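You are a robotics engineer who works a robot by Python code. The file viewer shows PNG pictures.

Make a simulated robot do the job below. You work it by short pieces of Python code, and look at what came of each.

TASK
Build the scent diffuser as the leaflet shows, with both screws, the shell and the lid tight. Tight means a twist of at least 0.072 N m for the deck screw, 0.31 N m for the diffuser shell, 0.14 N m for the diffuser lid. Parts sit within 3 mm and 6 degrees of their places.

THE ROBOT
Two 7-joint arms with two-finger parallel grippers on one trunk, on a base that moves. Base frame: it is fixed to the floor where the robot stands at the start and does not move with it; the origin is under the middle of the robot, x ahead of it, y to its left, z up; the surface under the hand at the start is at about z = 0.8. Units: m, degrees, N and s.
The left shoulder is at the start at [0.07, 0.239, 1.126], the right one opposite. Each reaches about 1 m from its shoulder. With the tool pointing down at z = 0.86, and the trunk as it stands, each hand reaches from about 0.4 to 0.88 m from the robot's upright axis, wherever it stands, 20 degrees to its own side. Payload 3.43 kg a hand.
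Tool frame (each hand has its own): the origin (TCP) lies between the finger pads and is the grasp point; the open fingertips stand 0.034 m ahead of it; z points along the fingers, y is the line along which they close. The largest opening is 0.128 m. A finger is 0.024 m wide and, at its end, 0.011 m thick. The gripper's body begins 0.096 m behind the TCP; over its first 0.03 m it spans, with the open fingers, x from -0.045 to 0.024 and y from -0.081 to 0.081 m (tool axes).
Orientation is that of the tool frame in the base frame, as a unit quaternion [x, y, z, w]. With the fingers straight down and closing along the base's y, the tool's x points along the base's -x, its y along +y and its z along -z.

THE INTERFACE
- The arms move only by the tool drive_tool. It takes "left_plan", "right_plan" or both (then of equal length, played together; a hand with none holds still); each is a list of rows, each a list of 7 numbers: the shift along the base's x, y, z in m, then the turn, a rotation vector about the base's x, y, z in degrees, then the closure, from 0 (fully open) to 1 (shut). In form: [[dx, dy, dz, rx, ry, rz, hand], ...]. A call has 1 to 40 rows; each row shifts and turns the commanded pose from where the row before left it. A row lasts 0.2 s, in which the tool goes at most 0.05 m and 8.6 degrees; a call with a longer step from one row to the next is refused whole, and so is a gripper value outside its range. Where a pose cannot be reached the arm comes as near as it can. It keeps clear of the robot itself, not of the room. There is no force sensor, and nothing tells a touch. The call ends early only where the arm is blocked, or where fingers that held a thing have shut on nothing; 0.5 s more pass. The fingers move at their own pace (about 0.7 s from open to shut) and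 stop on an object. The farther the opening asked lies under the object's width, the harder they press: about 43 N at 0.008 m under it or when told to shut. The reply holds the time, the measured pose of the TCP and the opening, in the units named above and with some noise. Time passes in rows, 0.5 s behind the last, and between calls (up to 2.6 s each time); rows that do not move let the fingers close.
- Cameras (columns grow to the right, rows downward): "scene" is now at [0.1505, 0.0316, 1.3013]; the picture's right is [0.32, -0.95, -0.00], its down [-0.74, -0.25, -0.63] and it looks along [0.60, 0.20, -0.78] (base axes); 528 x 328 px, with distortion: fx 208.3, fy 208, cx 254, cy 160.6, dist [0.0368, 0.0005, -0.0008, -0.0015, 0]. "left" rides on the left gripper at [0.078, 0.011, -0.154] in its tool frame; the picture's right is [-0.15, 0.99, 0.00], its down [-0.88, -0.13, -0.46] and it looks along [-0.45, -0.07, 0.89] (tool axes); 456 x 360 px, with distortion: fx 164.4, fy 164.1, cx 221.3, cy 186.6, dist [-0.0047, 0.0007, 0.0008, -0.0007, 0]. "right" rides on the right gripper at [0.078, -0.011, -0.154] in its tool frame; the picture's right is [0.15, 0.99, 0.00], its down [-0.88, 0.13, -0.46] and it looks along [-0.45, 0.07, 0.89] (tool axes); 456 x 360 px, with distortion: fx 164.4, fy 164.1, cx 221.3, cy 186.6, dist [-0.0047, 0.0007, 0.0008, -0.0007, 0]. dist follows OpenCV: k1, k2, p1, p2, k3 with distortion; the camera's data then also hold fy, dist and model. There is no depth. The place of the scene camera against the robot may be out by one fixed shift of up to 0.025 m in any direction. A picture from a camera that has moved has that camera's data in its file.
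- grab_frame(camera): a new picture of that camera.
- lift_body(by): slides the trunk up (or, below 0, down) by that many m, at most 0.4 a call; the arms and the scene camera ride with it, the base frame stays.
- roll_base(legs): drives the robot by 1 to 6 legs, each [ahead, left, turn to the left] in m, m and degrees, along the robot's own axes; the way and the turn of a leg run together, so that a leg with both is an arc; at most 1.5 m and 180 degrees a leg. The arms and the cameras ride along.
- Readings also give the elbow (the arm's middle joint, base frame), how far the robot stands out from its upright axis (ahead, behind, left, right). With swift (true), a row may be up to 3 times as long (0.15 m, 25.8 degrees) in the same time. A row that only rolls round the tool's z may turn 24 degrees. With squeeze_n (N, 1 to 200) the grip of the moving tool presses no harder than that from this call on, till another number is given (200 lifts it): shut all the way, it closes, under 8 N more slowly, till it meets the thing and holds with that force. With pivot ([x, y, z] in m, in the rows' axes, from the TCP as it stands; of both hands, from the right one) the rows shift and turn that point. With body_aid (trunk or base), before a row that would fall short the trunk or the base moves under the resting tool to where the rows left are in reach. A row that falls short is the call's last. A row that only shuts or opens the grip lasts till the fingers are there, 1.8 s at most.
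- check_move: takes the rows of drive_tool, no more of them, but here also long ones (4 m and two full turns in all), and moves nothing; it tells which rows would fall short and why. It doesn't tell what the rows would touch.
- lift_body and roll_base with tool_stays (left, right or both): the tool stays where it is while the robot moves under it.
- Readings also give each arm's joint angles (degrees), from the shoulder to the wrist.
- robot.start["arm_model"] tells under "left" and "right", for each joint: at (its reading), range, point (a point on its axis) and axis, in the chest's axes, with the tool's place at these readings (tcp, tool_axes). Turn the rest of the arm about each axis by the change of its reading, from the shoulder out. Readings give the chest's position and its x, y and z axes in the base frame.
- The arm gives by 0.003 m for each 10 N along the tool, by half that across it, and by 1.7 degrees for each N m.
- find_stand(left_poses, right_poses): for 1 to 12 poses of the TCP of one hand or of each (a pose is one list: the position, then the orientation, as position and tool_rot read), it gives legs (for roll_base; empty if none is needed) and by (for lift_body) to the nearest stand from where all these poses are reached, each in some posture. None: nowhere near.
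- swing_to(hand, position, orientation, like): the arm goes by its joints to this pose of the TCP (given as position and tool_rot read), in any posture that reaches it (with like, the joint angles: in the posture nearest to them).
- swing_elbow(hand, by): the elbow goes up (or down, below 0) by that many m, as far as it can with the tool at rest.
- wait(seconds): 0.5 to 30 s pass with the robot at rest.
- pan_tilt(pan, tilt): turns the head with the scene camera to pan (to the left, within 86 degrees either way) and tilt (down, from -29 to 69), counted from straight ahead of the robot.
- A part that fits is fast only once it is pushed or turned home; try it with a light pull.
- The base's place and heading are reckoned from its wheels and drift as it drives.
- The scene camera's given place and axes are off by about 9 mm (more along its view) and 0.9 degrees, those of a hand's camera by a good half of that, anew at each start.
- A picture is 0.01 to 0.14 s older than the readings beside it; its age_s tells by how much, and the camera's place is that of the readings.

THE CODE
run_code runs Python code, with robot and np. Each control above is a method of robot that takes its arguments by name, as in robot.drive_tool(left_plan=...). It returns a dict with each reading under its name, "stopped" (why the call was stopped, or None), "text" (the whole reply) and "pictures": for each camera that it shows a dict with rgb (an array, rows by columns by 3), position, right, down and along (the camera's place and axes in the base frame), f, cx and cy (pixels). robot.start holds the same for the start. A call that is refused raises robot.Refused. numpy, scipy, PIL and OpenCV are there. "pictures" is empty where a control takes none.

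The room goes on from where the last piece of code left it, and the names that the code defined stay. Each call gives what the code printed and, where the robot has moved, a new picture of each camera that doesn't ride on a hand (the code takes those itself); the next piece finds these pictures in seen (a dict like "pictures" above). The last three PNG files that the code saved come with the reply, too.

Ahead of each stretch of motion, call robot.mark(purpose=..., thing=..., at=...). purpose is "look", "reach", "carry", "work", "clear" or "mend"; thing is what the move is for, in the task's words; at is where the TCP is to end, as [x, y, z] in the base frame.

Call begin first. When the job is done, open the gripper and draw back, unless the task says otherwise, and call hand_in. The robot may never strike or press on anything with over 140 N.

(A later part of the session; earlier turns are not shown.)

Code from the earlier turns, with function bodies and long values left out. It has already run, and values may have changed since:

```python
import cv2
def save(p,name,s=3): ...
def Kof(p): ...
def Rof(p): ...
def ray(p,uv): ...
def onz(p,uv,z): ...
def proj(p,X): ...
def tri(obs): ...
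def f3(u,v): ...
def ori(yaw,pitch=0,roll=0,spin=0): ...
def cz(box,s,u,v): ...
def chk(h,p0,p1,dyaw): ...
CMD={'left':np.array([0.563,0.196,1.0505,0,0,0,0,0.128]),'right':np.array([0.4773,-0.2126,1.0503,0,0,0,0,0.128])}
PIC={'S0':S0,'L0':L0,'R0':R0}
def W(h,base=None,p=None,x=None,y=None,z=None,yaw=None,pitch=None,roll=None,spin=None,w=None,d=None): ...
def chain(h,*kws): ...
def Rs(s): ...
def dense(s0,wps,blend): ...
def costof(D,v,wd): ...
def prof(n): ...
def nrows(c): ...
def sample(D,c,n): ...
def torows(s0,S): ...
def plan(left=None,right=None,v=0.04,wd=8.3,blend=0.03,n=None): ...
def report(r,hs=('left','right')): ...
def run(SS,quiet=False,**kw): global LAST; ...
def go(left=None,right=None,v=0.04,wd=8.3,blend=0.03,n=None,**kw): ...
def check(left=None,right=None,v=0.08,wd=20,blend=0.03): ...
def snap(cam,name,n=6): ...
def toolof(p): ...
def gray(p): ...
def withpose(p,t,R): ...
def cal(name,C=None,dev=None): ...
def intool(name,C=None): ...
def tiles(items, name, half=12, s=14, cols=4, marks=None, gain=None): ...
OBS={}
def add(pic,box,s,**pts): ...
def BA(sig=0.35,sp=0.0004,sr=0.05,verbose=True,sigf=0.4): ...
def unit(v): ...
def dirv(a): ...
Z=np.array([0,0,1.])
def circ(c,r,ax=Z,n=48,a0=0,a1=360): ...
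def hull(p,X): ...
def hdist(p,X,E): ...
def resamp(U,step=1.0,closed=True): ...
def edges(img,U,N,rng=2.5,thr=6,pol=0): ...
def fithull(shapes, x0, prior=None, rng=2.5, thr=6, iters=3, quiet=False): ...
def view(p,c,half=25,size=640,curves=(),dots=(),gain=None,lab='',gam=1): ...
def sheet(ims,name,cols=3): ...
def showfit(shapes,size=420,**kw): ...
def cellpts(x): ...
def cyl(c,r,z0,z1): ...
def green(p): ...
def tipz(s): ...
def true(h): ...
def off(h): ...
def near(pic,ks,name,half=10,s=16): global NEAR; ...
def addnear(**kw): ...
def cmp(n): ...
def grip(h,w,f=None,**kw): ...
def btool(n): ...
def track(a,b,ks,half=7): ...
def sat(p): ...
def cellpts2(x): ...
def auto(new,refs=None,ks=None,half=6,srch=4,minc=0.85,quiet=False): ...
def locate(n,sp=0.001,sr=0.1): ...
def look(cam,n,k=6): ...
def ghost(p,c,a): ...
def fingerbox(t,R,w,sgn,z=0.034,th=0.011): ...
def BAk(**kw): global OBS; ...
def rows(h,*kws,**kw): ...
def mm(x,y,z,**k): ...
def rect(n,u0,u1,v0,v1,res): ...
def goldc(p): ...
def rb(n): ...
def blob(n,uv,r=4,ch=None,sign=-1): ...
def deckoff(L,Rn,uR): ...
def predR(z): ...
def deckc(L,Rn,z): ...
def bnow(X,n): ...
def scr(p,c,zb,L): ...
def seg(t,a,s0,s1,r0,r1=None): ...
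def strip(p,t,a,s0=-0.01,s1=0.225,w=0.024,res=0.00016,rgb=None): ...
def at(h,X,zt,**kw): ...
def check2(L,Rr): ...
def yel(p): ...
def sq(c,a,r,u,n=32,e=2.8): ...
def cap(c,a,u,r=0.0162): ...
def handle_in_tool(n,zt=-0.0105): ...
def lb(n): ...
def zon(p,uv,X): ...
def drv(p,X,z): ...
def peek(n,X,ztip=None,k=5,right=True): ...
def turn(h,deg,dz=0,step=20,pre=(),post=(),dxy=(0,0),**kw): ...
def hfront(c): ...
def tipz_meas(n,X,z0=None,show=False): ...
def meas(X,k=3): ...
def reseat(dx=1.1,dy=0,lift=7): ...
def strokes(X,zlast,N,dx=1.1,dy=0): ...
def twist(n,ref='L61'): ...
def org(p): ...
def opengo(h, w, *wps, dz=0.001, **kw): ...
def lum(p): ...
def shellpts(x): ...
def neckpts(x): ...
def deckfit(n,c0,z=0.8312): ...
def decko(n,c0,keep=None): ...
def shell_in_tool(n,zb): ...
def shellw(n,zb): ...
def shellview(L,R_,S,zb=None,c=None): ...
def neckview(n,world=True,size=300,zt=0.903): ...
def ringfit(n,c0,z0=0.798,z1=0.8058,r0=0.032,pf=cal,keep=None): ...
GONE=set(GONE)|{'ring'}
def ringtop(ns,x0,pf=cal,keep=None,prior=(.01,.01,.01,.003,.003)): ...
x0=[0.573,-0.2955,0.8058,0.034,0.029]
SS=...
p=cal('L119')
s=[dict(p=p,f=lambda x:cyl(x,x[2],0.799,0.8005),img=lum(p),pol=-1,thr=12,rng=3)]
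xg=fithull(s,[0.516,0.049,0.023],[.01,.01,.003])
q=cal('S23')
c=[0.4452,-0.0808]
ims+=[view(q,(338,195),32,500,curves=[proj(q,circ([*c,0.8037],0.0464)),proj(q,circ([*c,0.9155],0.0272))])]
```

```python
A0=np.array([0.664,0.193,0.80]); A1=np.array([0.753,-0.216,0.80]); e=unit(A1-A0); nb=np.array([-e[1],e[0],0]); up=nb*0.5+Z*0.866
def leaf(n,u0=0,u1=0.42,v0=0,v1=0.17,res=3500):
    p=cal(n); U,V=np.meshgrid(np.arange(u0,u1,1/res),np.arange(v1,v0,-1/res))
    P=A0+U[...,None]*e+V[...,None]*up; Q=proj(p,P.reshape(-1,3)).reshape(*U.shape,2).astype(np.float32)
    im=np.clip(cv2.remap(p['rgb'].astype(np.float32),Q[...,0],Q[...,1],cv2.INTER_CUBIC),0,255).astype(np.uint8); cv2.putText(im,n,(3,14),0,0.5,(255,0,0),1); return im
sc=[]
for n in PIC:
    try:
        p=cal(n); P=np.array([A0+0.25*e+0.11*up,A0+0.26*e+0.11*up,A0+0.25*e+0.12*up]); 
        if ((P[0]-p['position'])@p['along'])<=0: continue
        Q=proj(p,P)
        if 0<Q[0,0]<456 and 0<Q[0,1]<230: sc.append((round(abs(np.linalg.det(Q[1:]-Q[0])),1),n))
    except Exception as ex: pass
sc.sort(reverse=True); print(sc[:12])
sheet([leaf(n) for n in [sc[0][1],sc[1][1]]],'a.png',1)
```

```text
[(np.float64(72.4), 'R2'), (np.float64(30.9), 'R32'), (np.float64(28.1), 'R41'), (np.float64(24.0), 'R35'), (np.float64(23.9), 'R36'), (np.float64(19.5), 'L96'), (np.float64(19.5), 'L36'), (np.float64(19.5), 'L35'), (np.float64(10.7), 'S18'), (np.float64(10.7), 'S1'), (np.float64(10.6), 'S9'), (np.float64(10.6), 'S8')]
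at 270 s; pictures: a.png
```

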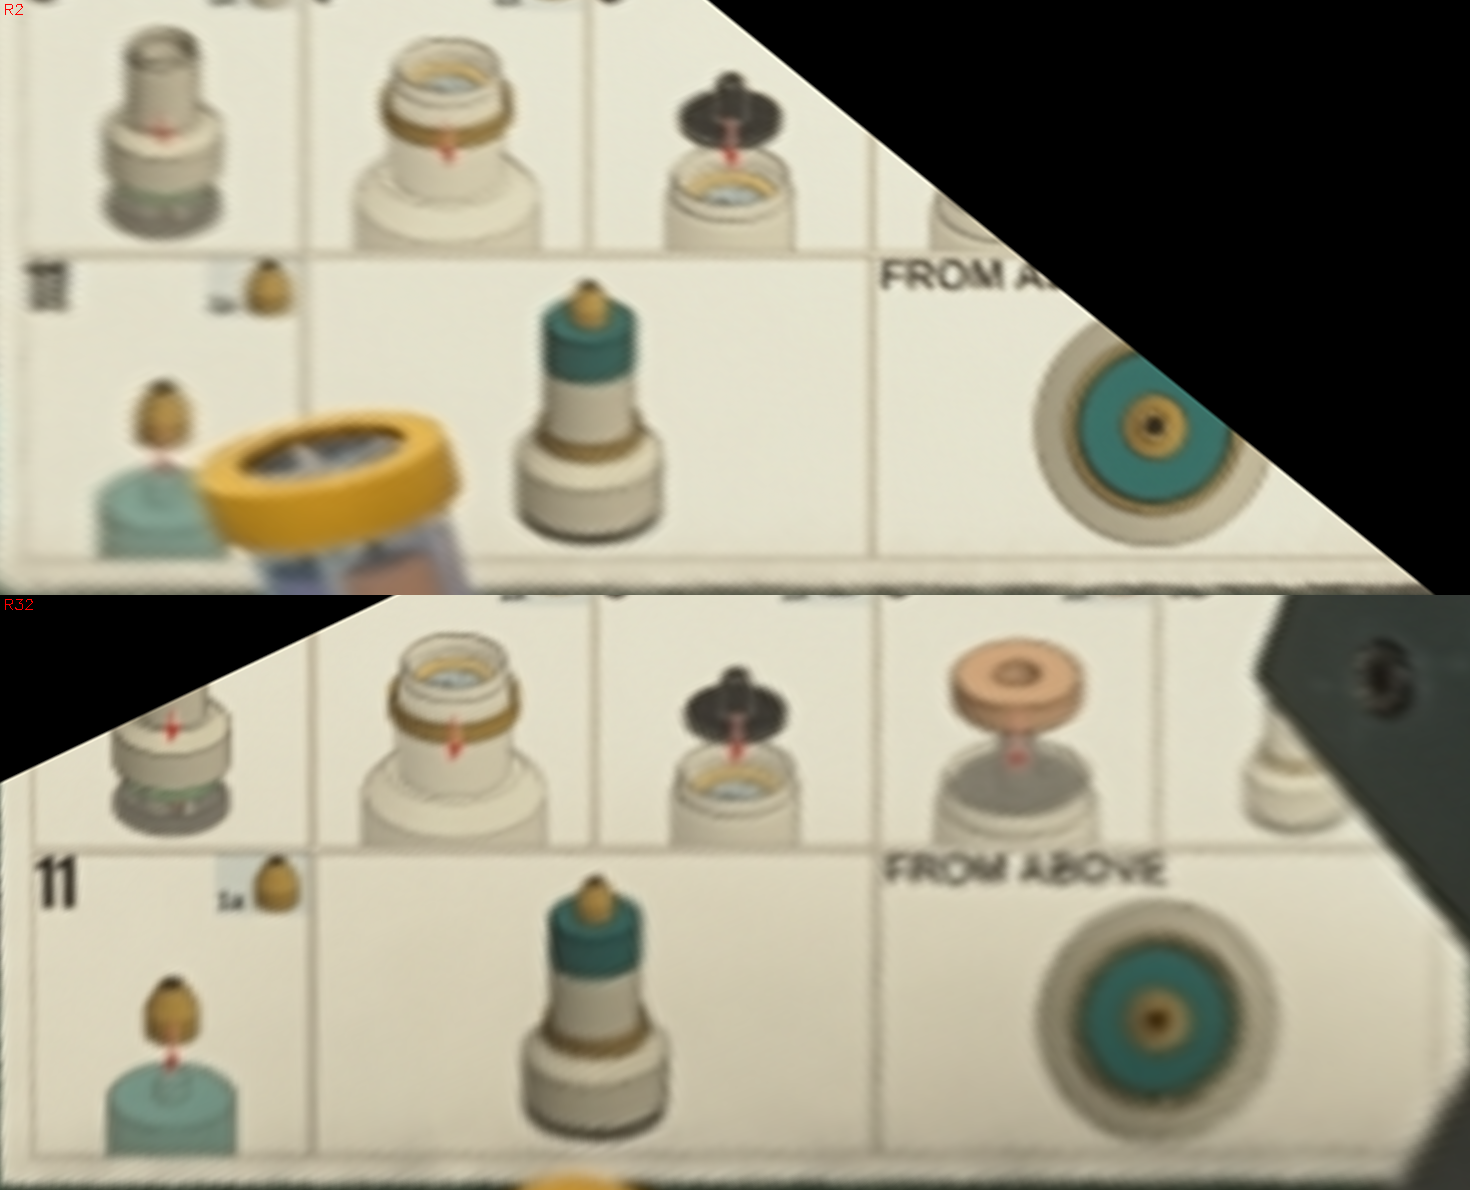

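```python
SS=plan(left=[mm(0,-0.3,-35.5)],right=[mm(0.5,-0.8,-3)],v=0.015)
for h in SS: SS[h]=np.vstack([SS[h],SS[h][-1],W(h,SS[h][-1],w=0)])
r=run(SS,squeeze_n=30)
GONE|={'grT'}
pl=look('left','L120'); pr=look('right','R120')
x,s=ringtop(['R120'],[0,0,0.0282,0.0336,0.0292],pf=intool,prior=(.01,.01,.00001,.003,.003),keep=lambda U,N:np.abs(N[:,0])<0.9); ims=showfit(s,size=600)
ims.append(view(PIC['L120'],(221,172),30,600,gam=0.7)); sheet(ims,'a.png')
```

```text
left t 272.6 pos [0.5177, 0.0492, 0.8391] err mm [ 0.   2.  -0.4] deg [ 0.16  0.28 -0.09] w 0.0124 j [101.0, 21.1, -111.9, 112.7, 92.9, -69.6, -61.0]
right t 272.6 pos [0.5737, -0.2948, 0.8368] err mm [-2.5  2.   1.8] deg [0.12 0.22 0.07] w 0.0655 j [87.8, 51.9, -95.1, 108.4, -93.4, 83.9, -118.3]
L120 tool [0.516  0.0476 0.8407] vs cmd mm [-1.7  0.4  1.2] [-0.07  0.16 -0.08]
no landmarks
R120 tool [ 0.5742 -0.2945  0.836 ] vs cmd mm [-2.   2.3  1. ] [0.15 0.19 0.02]
no landmarks
fit [0.0001 0.     0.0282 0.0336 0.0293] mad px [0.2, 0.3] [123, 108]
at 273 s; pictures: scene, a.png
```

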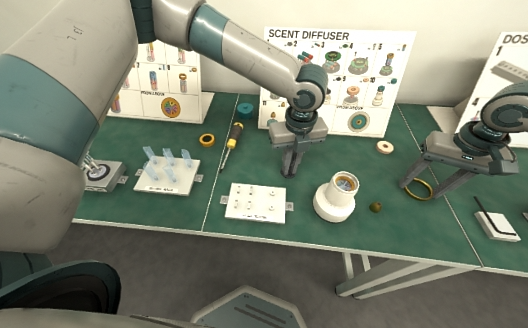

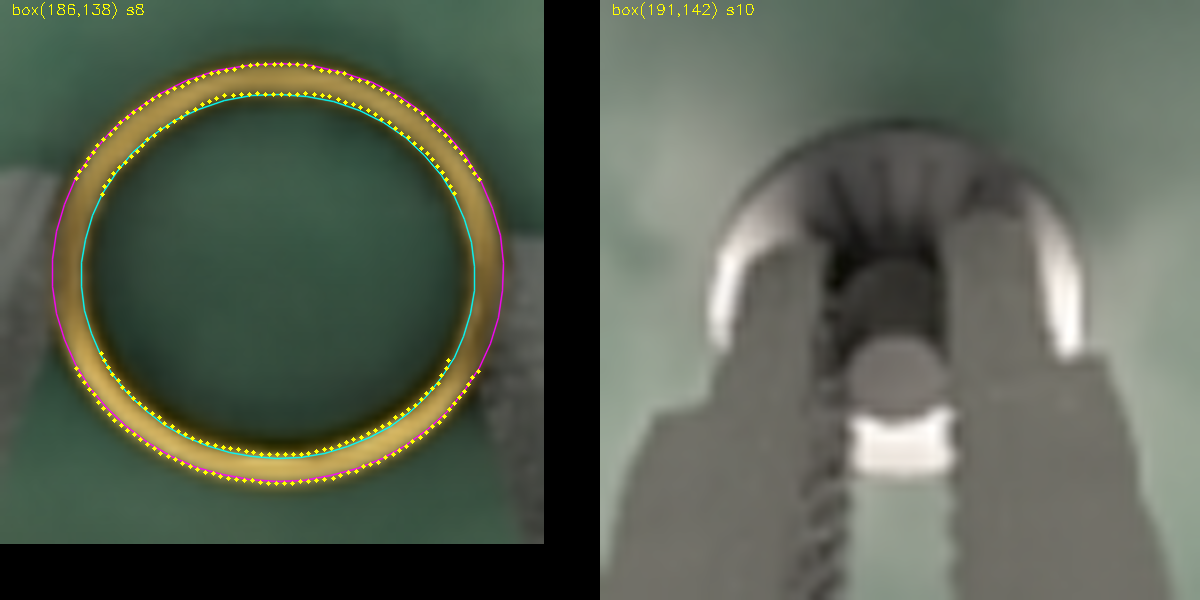

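```python
robot.mark(purpose='carry',thing='trim ring',at=[0.4452,-0.0808,0.885])
SS=plan(left=[dict(z=0.88),dict(p=[0.525,0.12,0.975],yaw=-100)],right=[dict(z=0.90),dict(p=[0.52,-0.205,0.975],yaw=10),dict(p=[0.4473,-0.0818,0.975],yaw=25),dict(z=0.962)],v=0.035,blend=0.03)
r=run(SS)
pl=look('left','L121'); pr=look('right','R121'); ps=snap('scene','S24')
save(PIC['L121'],'a.png',2); save(PIC['R121'],'b.png',2)
```

```text
left t 276.4 pos [0.5234, 0.1206, 0.974] err mm [-1.6  0.6 -1. ] deg [-0.15  0.18 -0.23] w 0.0124 j [115.9, 31.5, -109.7, 115.1, 107.9, -76.1, -22.6]
right t 276.4 pos [0.4464, -0.0797, 0.9616] err mm [-0.9  2.1 -0.4] deg [ 0.11  0.02 -0.04] w 0.0655 j [99.6, 28.9, -87.9, 126.5, -79.4, 90.3, -107.1]
L121 tool [0.5235 0.1196 0.9767] vs cmd mm [-1.5 -0.4  1.7] [-0.35  0.15 -0.15]
L121 n 10 med err 0.29 [('lfL', np.float64(1.3))]
L121 BA-cmd [-1.7  1.6  0.2] cam-cmd [-1.5 -0.4  1.7] read-cmd [-1.6  0.6 -1. ]
   tcp [0.5233 0.1216 0.9752] rot err [-0.27  0.17 -0.23]
R121 tool [ 0.4473 -0.0792  0.963 ] vs cmd mm [0.  2.6 1. ] [ 0.12 -0.08 -0.1 ]
R121 n 13 med err 0.23 [('s1', np.float64(1.3))]
R121 BA-cmd [-2.3  1.4  0.9] cam-cmd [0.  2.6 1. ] read-cmd [-0.9  2.1 -0.4]
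   tcp [ 0.445  -0.0804  0.9629] rot err [ 0.05 -0.05 -0.01]
at 276 s; pictures: scene, a.png, b.png
```

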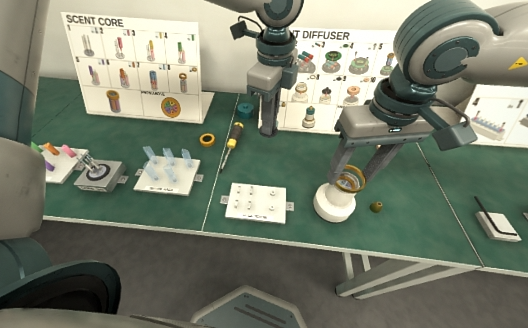

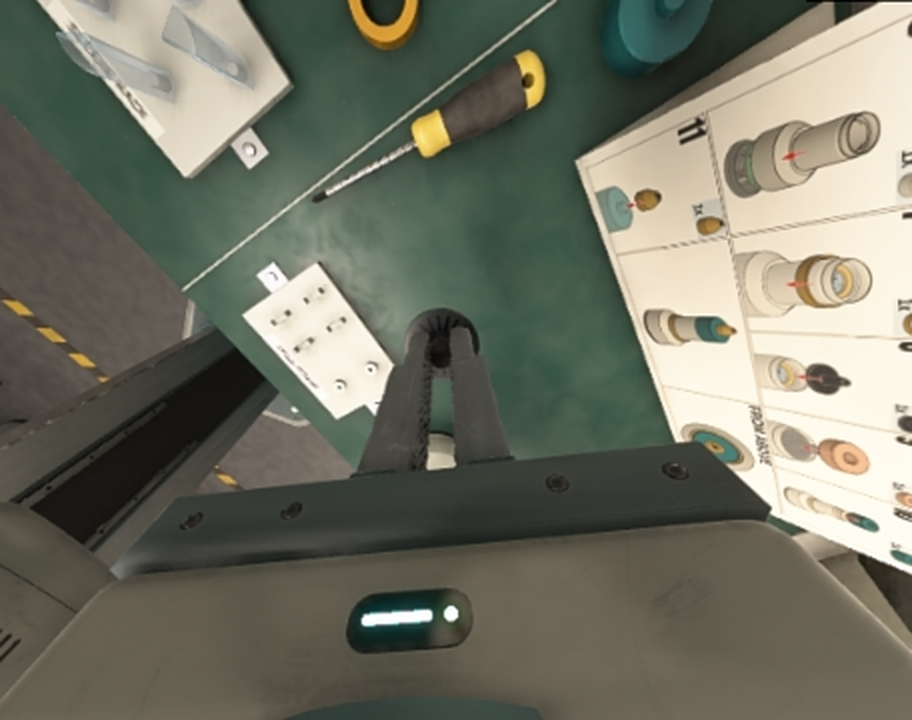

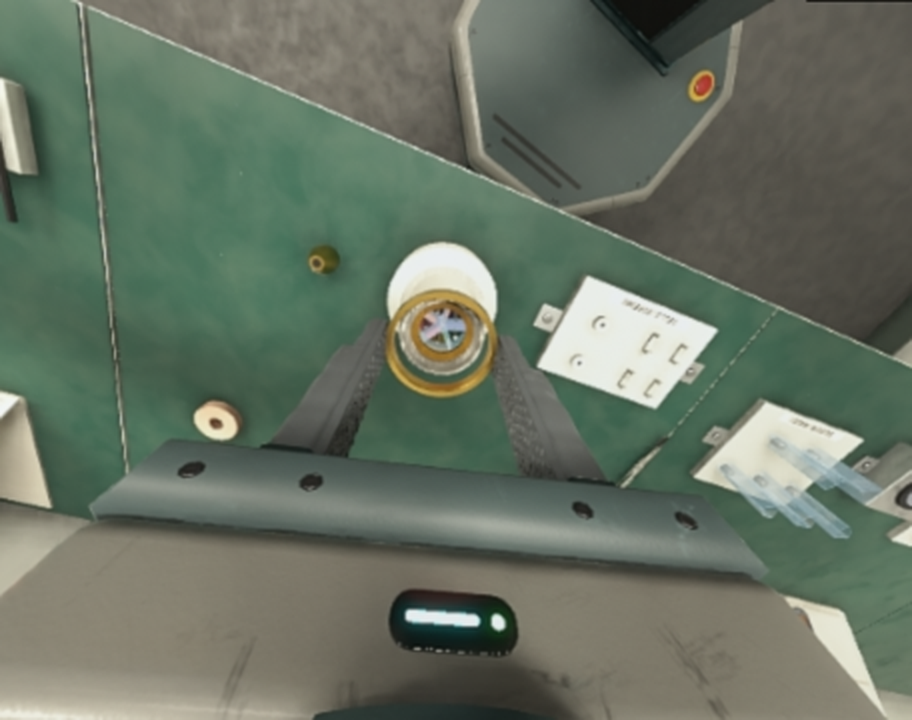

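```python
p=cal('R121'); t,R=btool('R121'); ZB=0.8037; ZN=0.9155
s=[dict(p=p,f=lambda x:cyl(x,0.0464,ZB,ZB+0.033),img=lum(p),pol=-1,thr=20,rng=3,keep=lambda U,N:U[:,1]<153)]
xs=fithull(s,[0.4452,-0.0808],[.01]*2)
s2=[dict(p=p,f=lambda x:circ([x[0],x[1],ZN],0.0272),img=lum(p),pol=-1,thr=10,rng=3,keep=lambda U,N:N[:,1]>0.55)]
xn=fithull(s2,[0.4452,-0.0808],[.01]*2)
xr,s3=ringtop(['R121'],[t[0],t[1],t[2]-0.0275,0.0335,0.0292],prior=(.01,.01,.00001,.00001,.00001),keep=lambda U,N:N[:,1]>0.3)
q=cal('S24'); rc=t+R@np.array([0,0,0.0275]); print(rc)
ims=[view(p,(221,160),44,800,curves=[s[0]['H'],s2[0]['H'],proj(p,circ(rc,0.0335)),proj(p,circ(rc,0.0292))]),view(q,(345,188),34,800,curves=[proj(q,circ([*xs,ZB],0.0464)),proj(q,circ([*xs,ZN],0.0272)),proj(q,circ(rc,0.0335))])]
sheet(ims,'a.png')
```

```text
fit [ 0.4445 -0.0806] mad px [0.19] [96]
fit [ 0.4456 -0.0794] mad px [0.09] [43]
fit [ 0.4453 -0.0807  0.9354  0.0335  0.0292] mad px [0.15, 0.37] [66, 46]
[ 0.445  -0.0803  0.9354]
at 276 s; pictures: a.png
```

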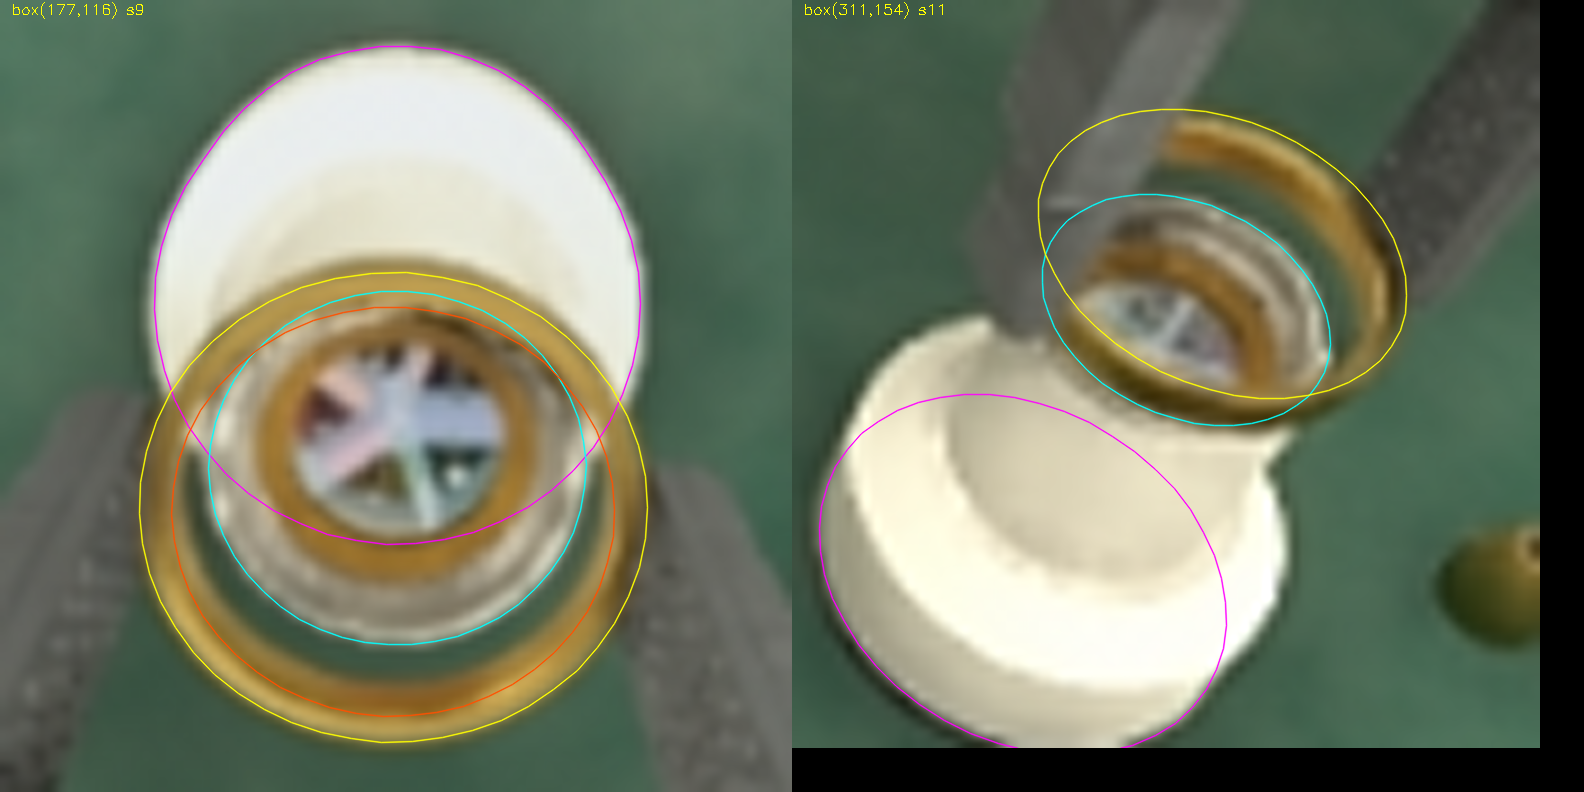

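```python
go(right=[mm(-0.3,0.1,-8),mm(0,0,-16)],v=0.005,blend=0.002)
pr=look('right','R122'); ps=snap('scene','S25')
def ringview(Rn,Sn,c=(0.4448,-0.0803)):
    p=cal(Rn); t,R=btool(Rn); q=cal(Sn); rc=t+R@np.array([0,0,0.0275])
    sheet([view(p,(221,170),50,800,curves=[proj(p,circ(rc,0.0335))]),view(q,(340,192),34,800,curves=[proj(q,circ([*c,ZB],0.0464)),proj(q,circ(rc,0.0335))])],'a.png')
ringview('R122','S25')
```

```text
right t 278.1 pos [0.4448, -0.0801, 0.9407] err mm [-2.2  1.6  2.7] deg [ 0.25 -0.06 -0.04] w 0.0653 j [97.4, 29.0, -89.3, 127.5, -82.5, 89.4, -106.5]
R122 tool [ 0.4461 -0.0801  0.9396] vs cmd mm [-0.9  1.6  1.6] [ 0.1  -0.13 -0.  ]
R122 n 13 med err 0.41 [('s1', np.float64(1.7))]
R122 BA-cmd [-2.9  0.9  1.6] cam-cmd [-0.9  1.6  1.6] read-cmd [-2.2  1.6  2.7]
   tcp [ 0.4441 -0.0808  0.9396] rot err [ 0.2  -0.06 -0.03]
at 278 s; pictures: scene, a.png
```

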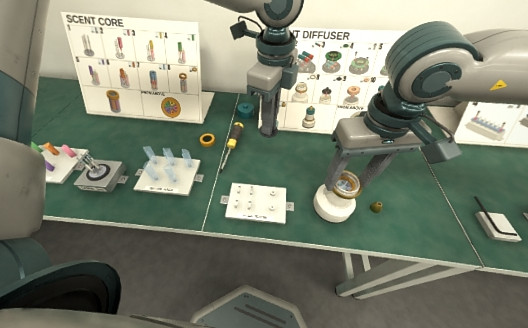

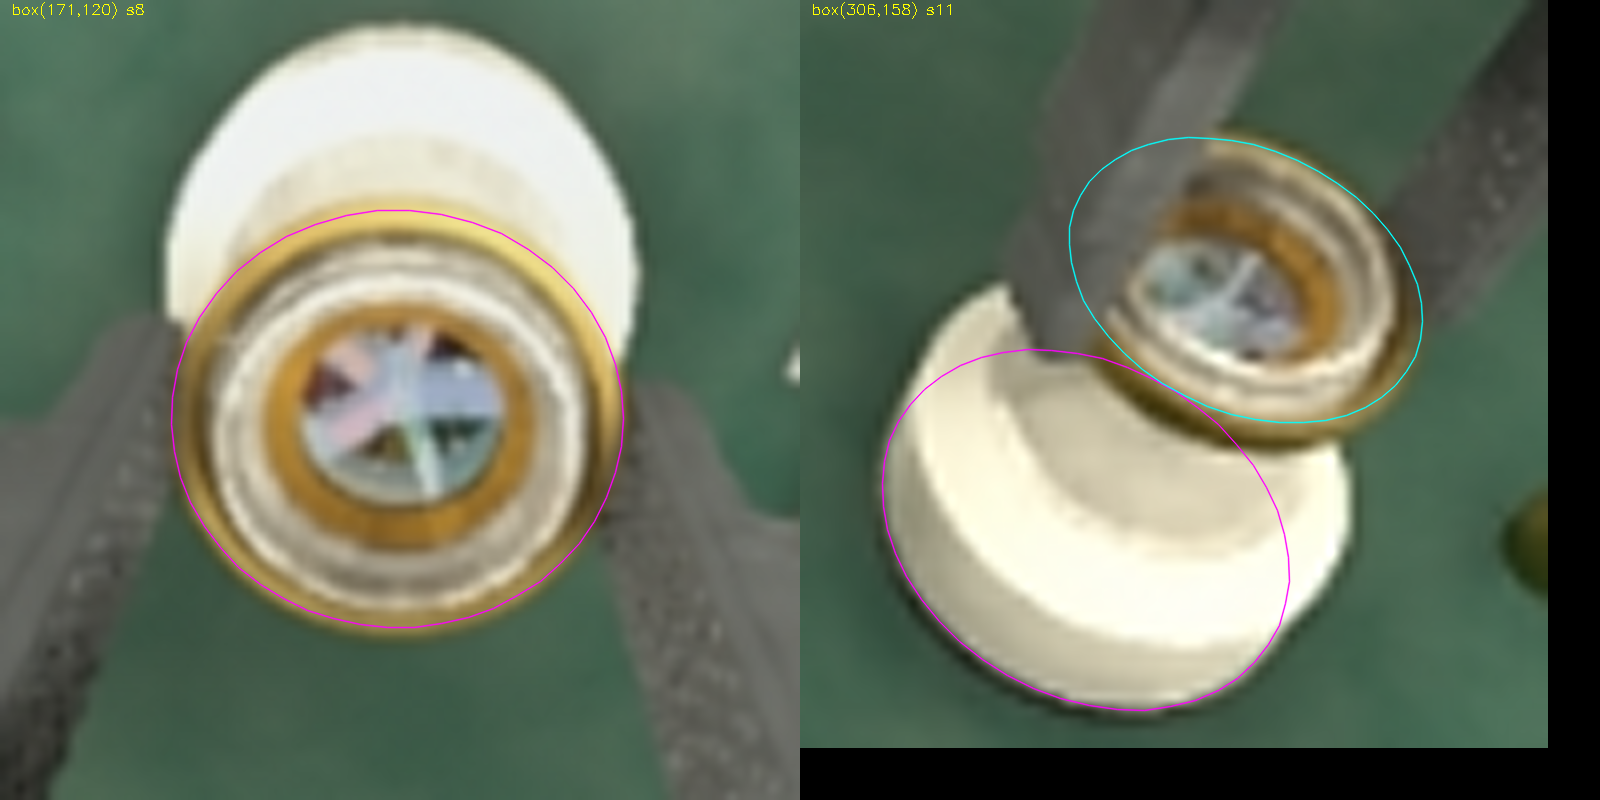

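```python
go(right=[mm(0.3,0.3,-49)],v=0.009)
pr=look('right','R123'); ps=snap('scene','S26'); ringview('R123','S26')
```

```text
right t 280.0 pos [0.4467, -0.0805, 0.8924] err mm [-0.6  0.9  3.4] deg [ 0.11  0.02 -0.04] w 0.0652 j [93.4, 29.0, -93.2, 128.0, -88.9, 86.9, -106.0]
R123 tool [ 0.4461 -0.0805  0.8919] vs cmd mm [-1.2  0.9  2.9] [ 0.16 -0.16 -0.07]
R123 n 12 med err 0.29 [('tL1', np.float64(1.1))]
R123 BA-cmd [-3.5  0.2  2.7] cam-cmd [-1.2  0.9  2.9] read-cmd [-0.6  0.9  3.4]
   tcp [ 0.4438 -0.0812  0.8917] rot err [ 0.19 -0.12 -0.1 ]
at 280 s; pictures: scene, a.png
```

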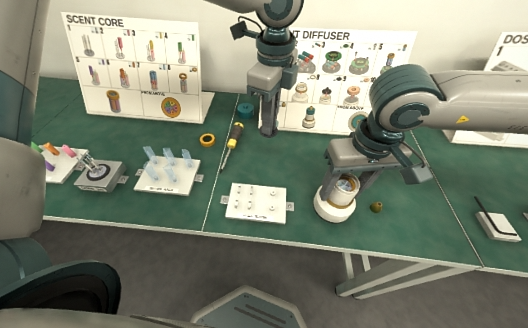

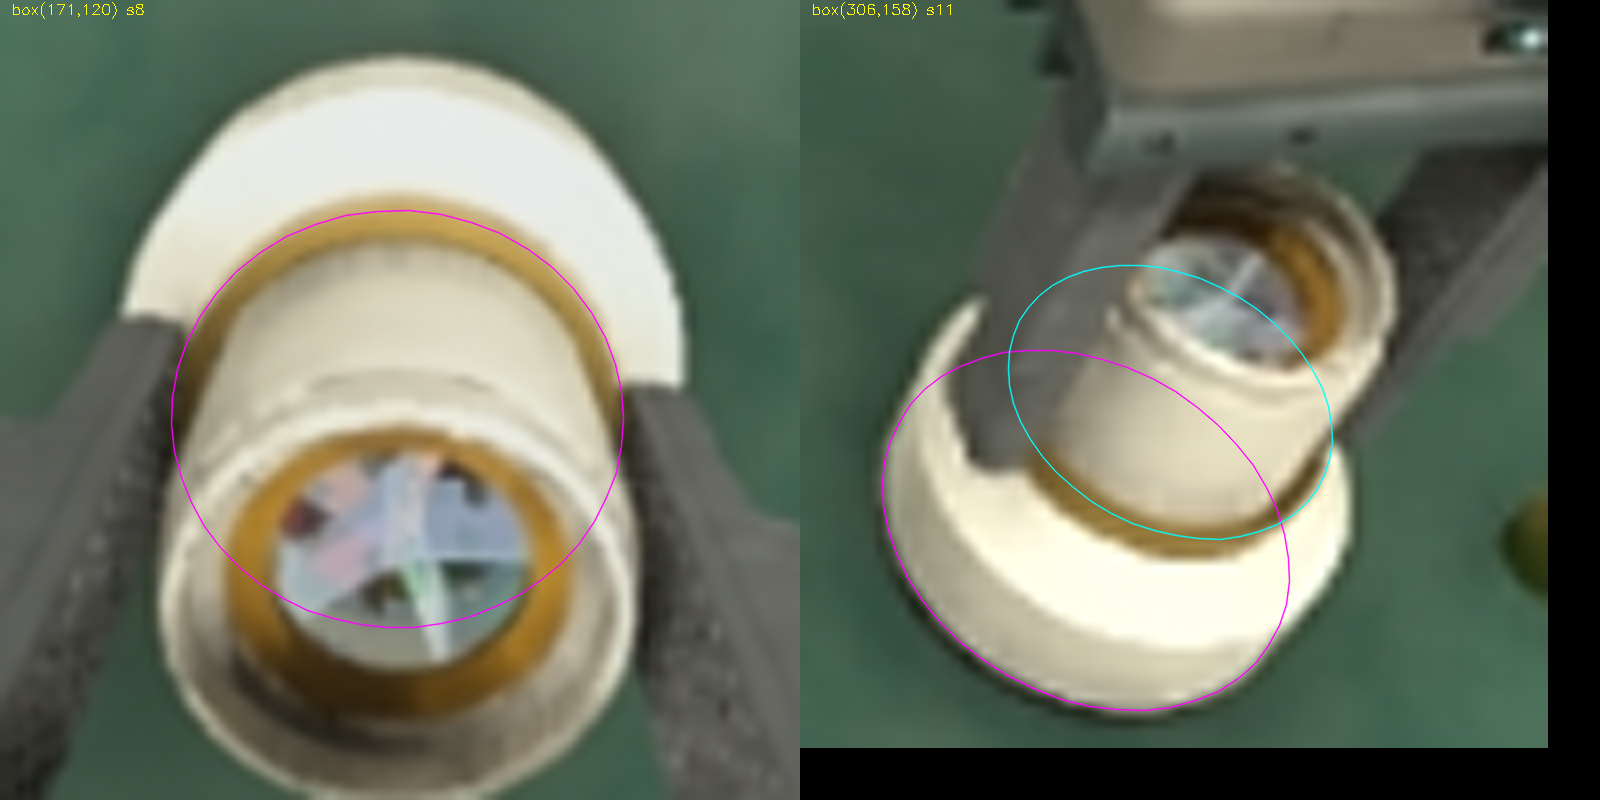

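```python
robot.mark(purpose='work',thing='trim ring',at=[0.4448,-0.0803,0.889])
rows('right',mm(0.2,0.2,-2),mm(0.2,0.2,-2),mm(0,0,-2))
pr=look('right','R124'); ps=snap('scene','S27'); ringview('R124','S27')
```

```text
right t 280.8 pos [0.4466, -0.0805, 0.8921] err mm [-1.1  0.5  9.1] deg [ 0.22  0.05 -0.18] w 0.0652 j [93.2, 29.1, -93.2, 127.8, -89.0, 86.8, -106.2]
R124 tool [ 0.446  -0.0806  0.8916] vs cmd mm [-1.7  0.4  8.6] [ 0.27 -0.17 -0.16]
R124 n 12 med err 0.37 [('tL1', np.float64(1.2))]
R124 BA-cmd [-3.9 -0.2  8.4] cam-cmd [-1.7  0.4  8.6] read-cmd [-1.1  0.5  9.1]
   tcp [ 0.4438 -0.0812  0.8914] rot err [ 0.3  -0.13 -0.18]
at 281 s; pictures: scene, a.png
```

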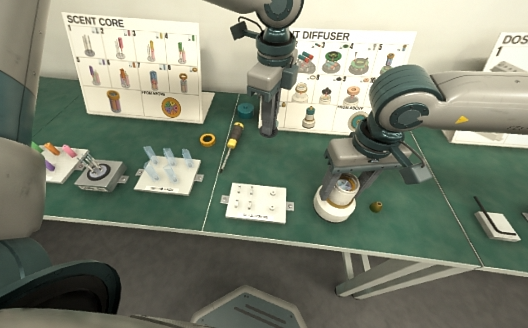

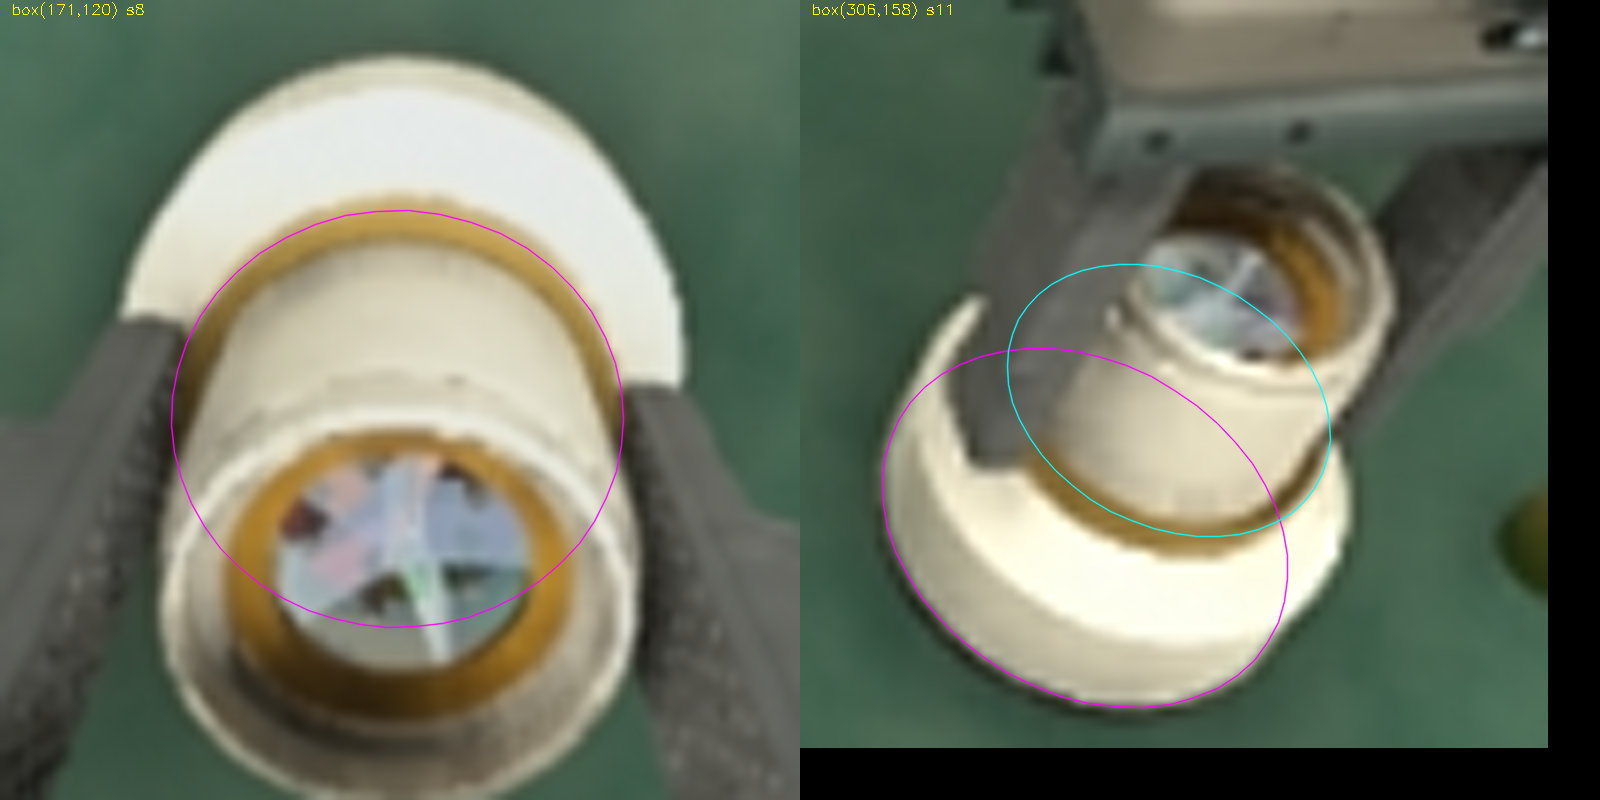

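```python
rows('right',mm(0,0,6),mm(0,0,3),mm(0,0,3))
pr=look('right','R125'); ps=snap('scene','S28')
sheet([view(PIC[n],(221,172),52,620,lab=n) for n in ('R123','R125')]+[view(PIC[n],(340,192),34,620,lab=n) for n in ('S26','S28')],'a.png',2)
```

```text
right t 281.7 pos [0.4462, -0.0801, 0.8968] err mm [-1.5  0.9  1.8] deg [ 0.11  0.02 -0.04] w 0.0652 j [93.6, 28.9, -92.8, 127.9, -88.3, 87.2, -106.1]
R125 tool [ 0.447  -0.0794  0.8958] vs cmd mm [-0.7  1.6  0.8] [ 0.1  -0.1  -0.07]
R125 n 12 med err 0.35 [('tL1', np.float64(1.1))]
R125 BA-cmd [-3.8  0.   0.4] cam-cmd [-0.7  1.6  0.8] read-cmd [-1.5  0.9  1.8]
   tcp [ 0.4439 -0.081   0.8954] rot err [ 0.1  -0.07 -0.1 ]
at 282 s; pictures: scene, a.png
```

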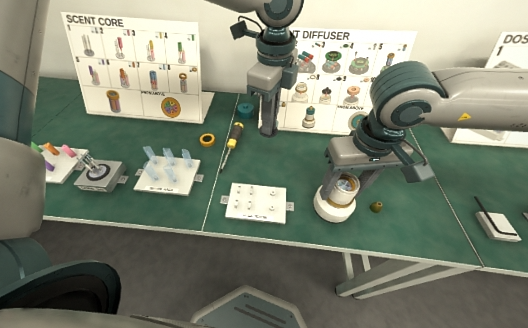

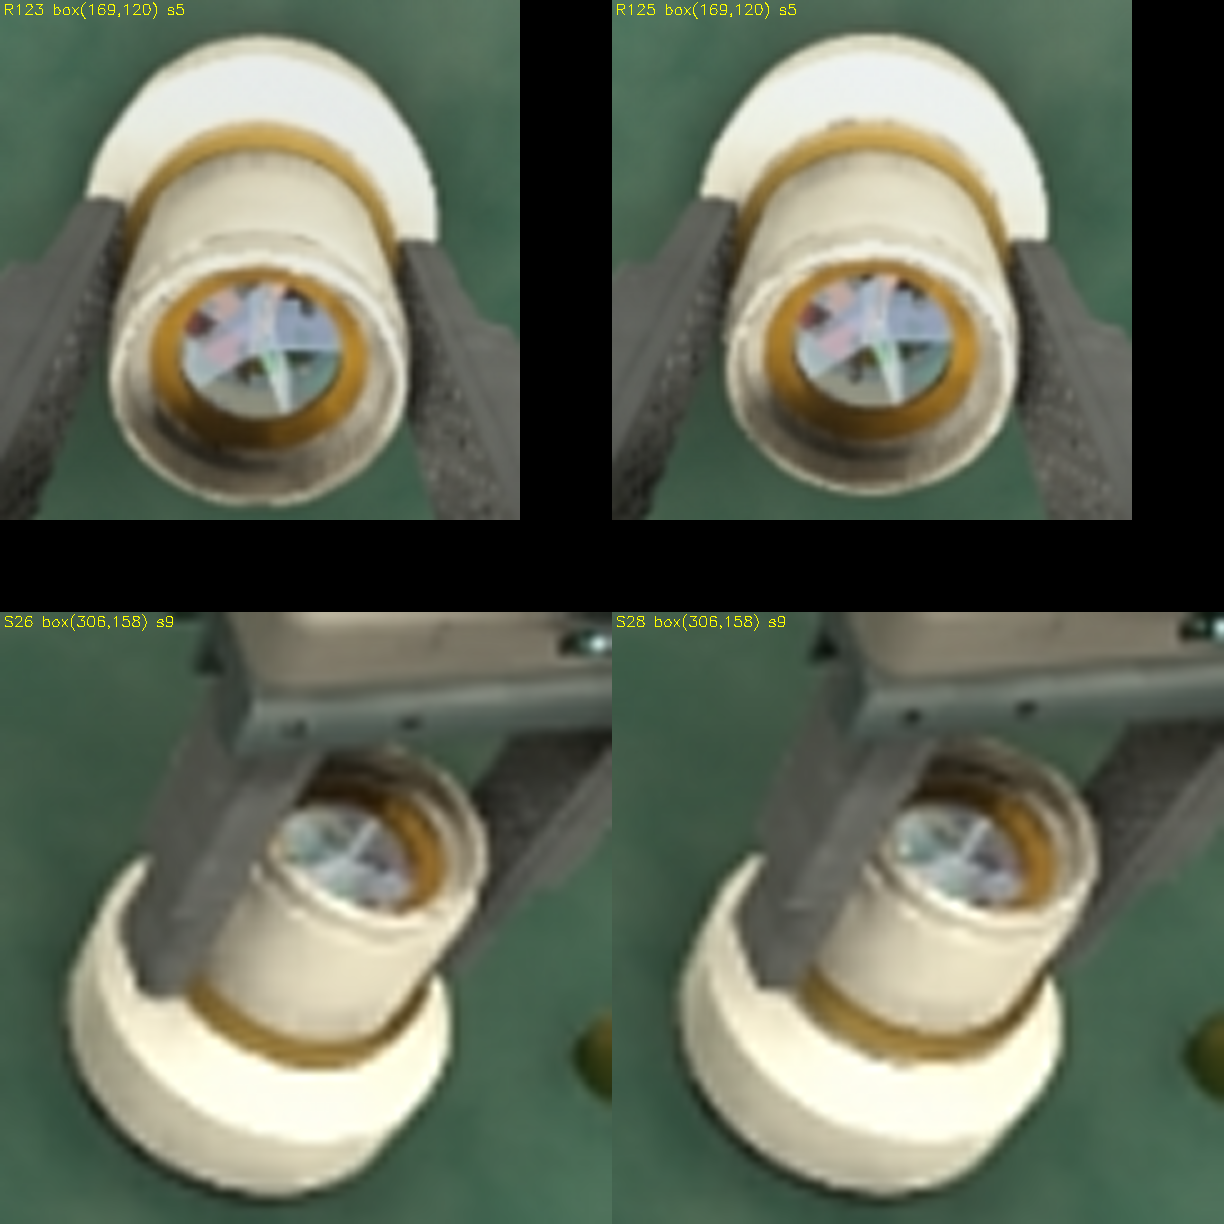

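```python
ims=[]
for n,c,zb in (('L112',(0.4453,-0.081),0.8075),('L116',(0.4463,-0.081),0.8045)):
    p=cal(n); s=[dict(p=p,f=lambda x:cyl(x,0.0464,zb,zb+0.033),img=lum(p),pol=-1,thr=20,rng=3,keep=lambda U,N:U[:,1]<158)]
    c=fithull(s,c,[.01]*2)
    ims+=[view(p,(221,160),36,720,gain=(120,255)),view(p,(221,160),36,720,gain=(120,255),curves=[proj(p,circ([*c,zb+0.049],0.0287)),proj(p,circ([*c,zb+0.049],0.0335)),proj(p,circ([*c,zb+0.033],0.0464)),proj(p,circ([*c,zb+0.104],0.0287))])]
sheet(ims,'a.png',2)
```

```text
fit [ 0.4453 -0.081 ] mad px [0.09] [87]
fit [ 0.4454 -0.0811] mad px [0.1] [96]
at 282 s; pictures: a.png
```

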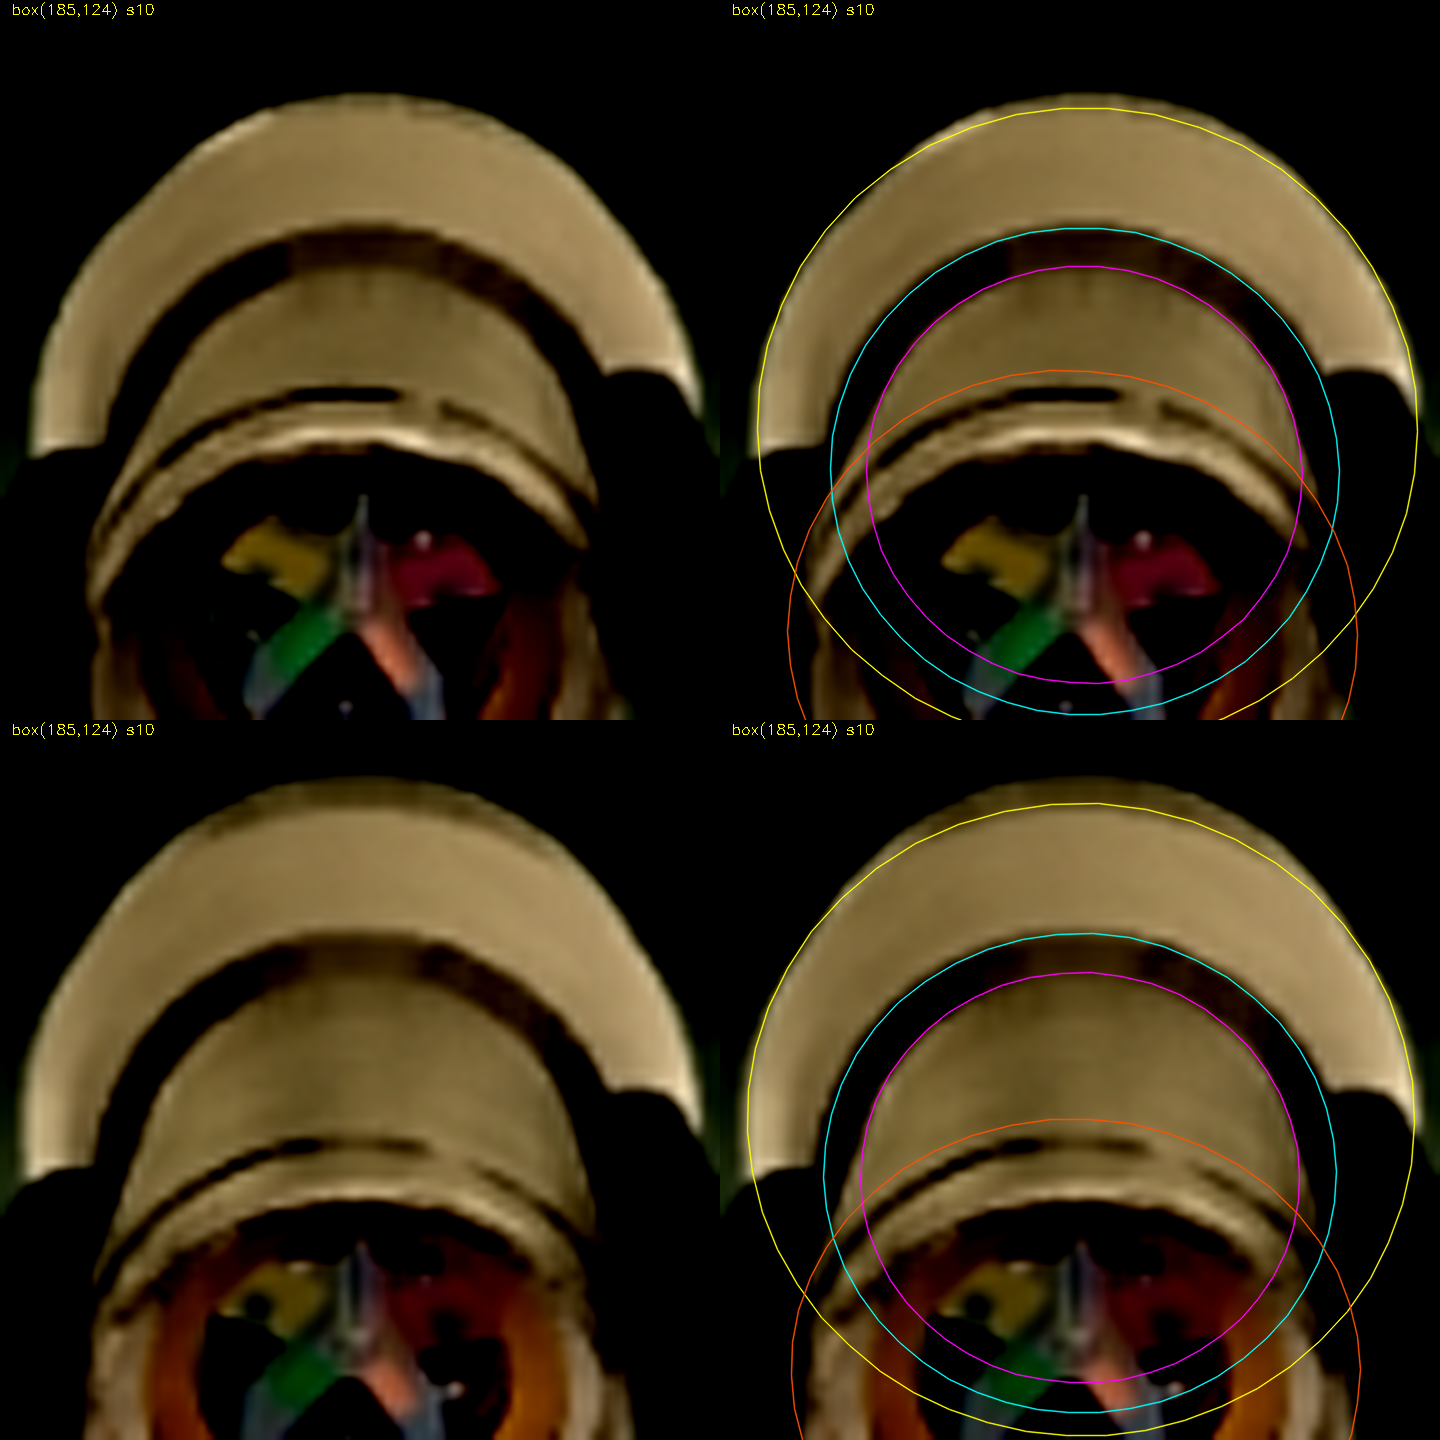

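```python
rows('right',mm(0,0,7),mm(0,0,7),mm(0,0,0),mm(0,0,-7),mm(0,0,-7),mm(0,0,-4),mm(0,0,-4),mm(0,0,-4),mm(0,0,-4.5),mm(0,0,0),squeeze_n=200)
pr=look('right','R126'); ps=snap('scene','S29')
sheet([view(PIC[n],(221,172),52,520,lab=n) for n in ('R123','R124','R126')]+[view(PIC[n],(340,192),34,520,lab=n) for n in ('S26','S27','S29')],'a.png',3)
def neckz(n):
    p=intool(n); s2=[dict(p=p,f=lambda x:circ([0,x[0],x[1]],0.0272),img=lum(p),pol=-1,thr=10,rng=4,keep=lambda U,N:N[:,1]>0.55)]
    return np.round(fithull(s2,[0,-0.027],[.01]*2,quiet=True)*1000,2)
for n in ('R123','R124','R125','R126'): print(n,neckz(n))
```

```text
right t 283.9 pos [0.4468, -0.0796, 0.8906] err mm [-0.9  1.4 12.1] deg [ 0.05 -0.22 -0.29] w 0.0651 j [92.7, 29.0, -92.8, 127.7, -89.4, 87.3, -106.0]
R126 tool [ 0.4461 -0.0803  0.8924] vs cmd mm [-1.6  0.7 13.9] [ 0.18 -0.4  -0.42]
R126 n 12 med err 0.34 [('tL1', np.float64(1.2))]
R126 BA-cmd [-3.9 -0.2 12.4] cam-cmd [-1.6  0.7 13.9] read-cmd [-0.9  1.4 12.1]
   tcp [ 0.4438 -0.0812  0.8909] rot err [ 0.15 -0.35 -0.38]
R123 [  0.15 -25.89]
R124 [  0.17 -26.16]
R125 [  0.43 -22.22]
R126 [  0.24 -26.55]
at 284 s; pictures: scene, a.png
```

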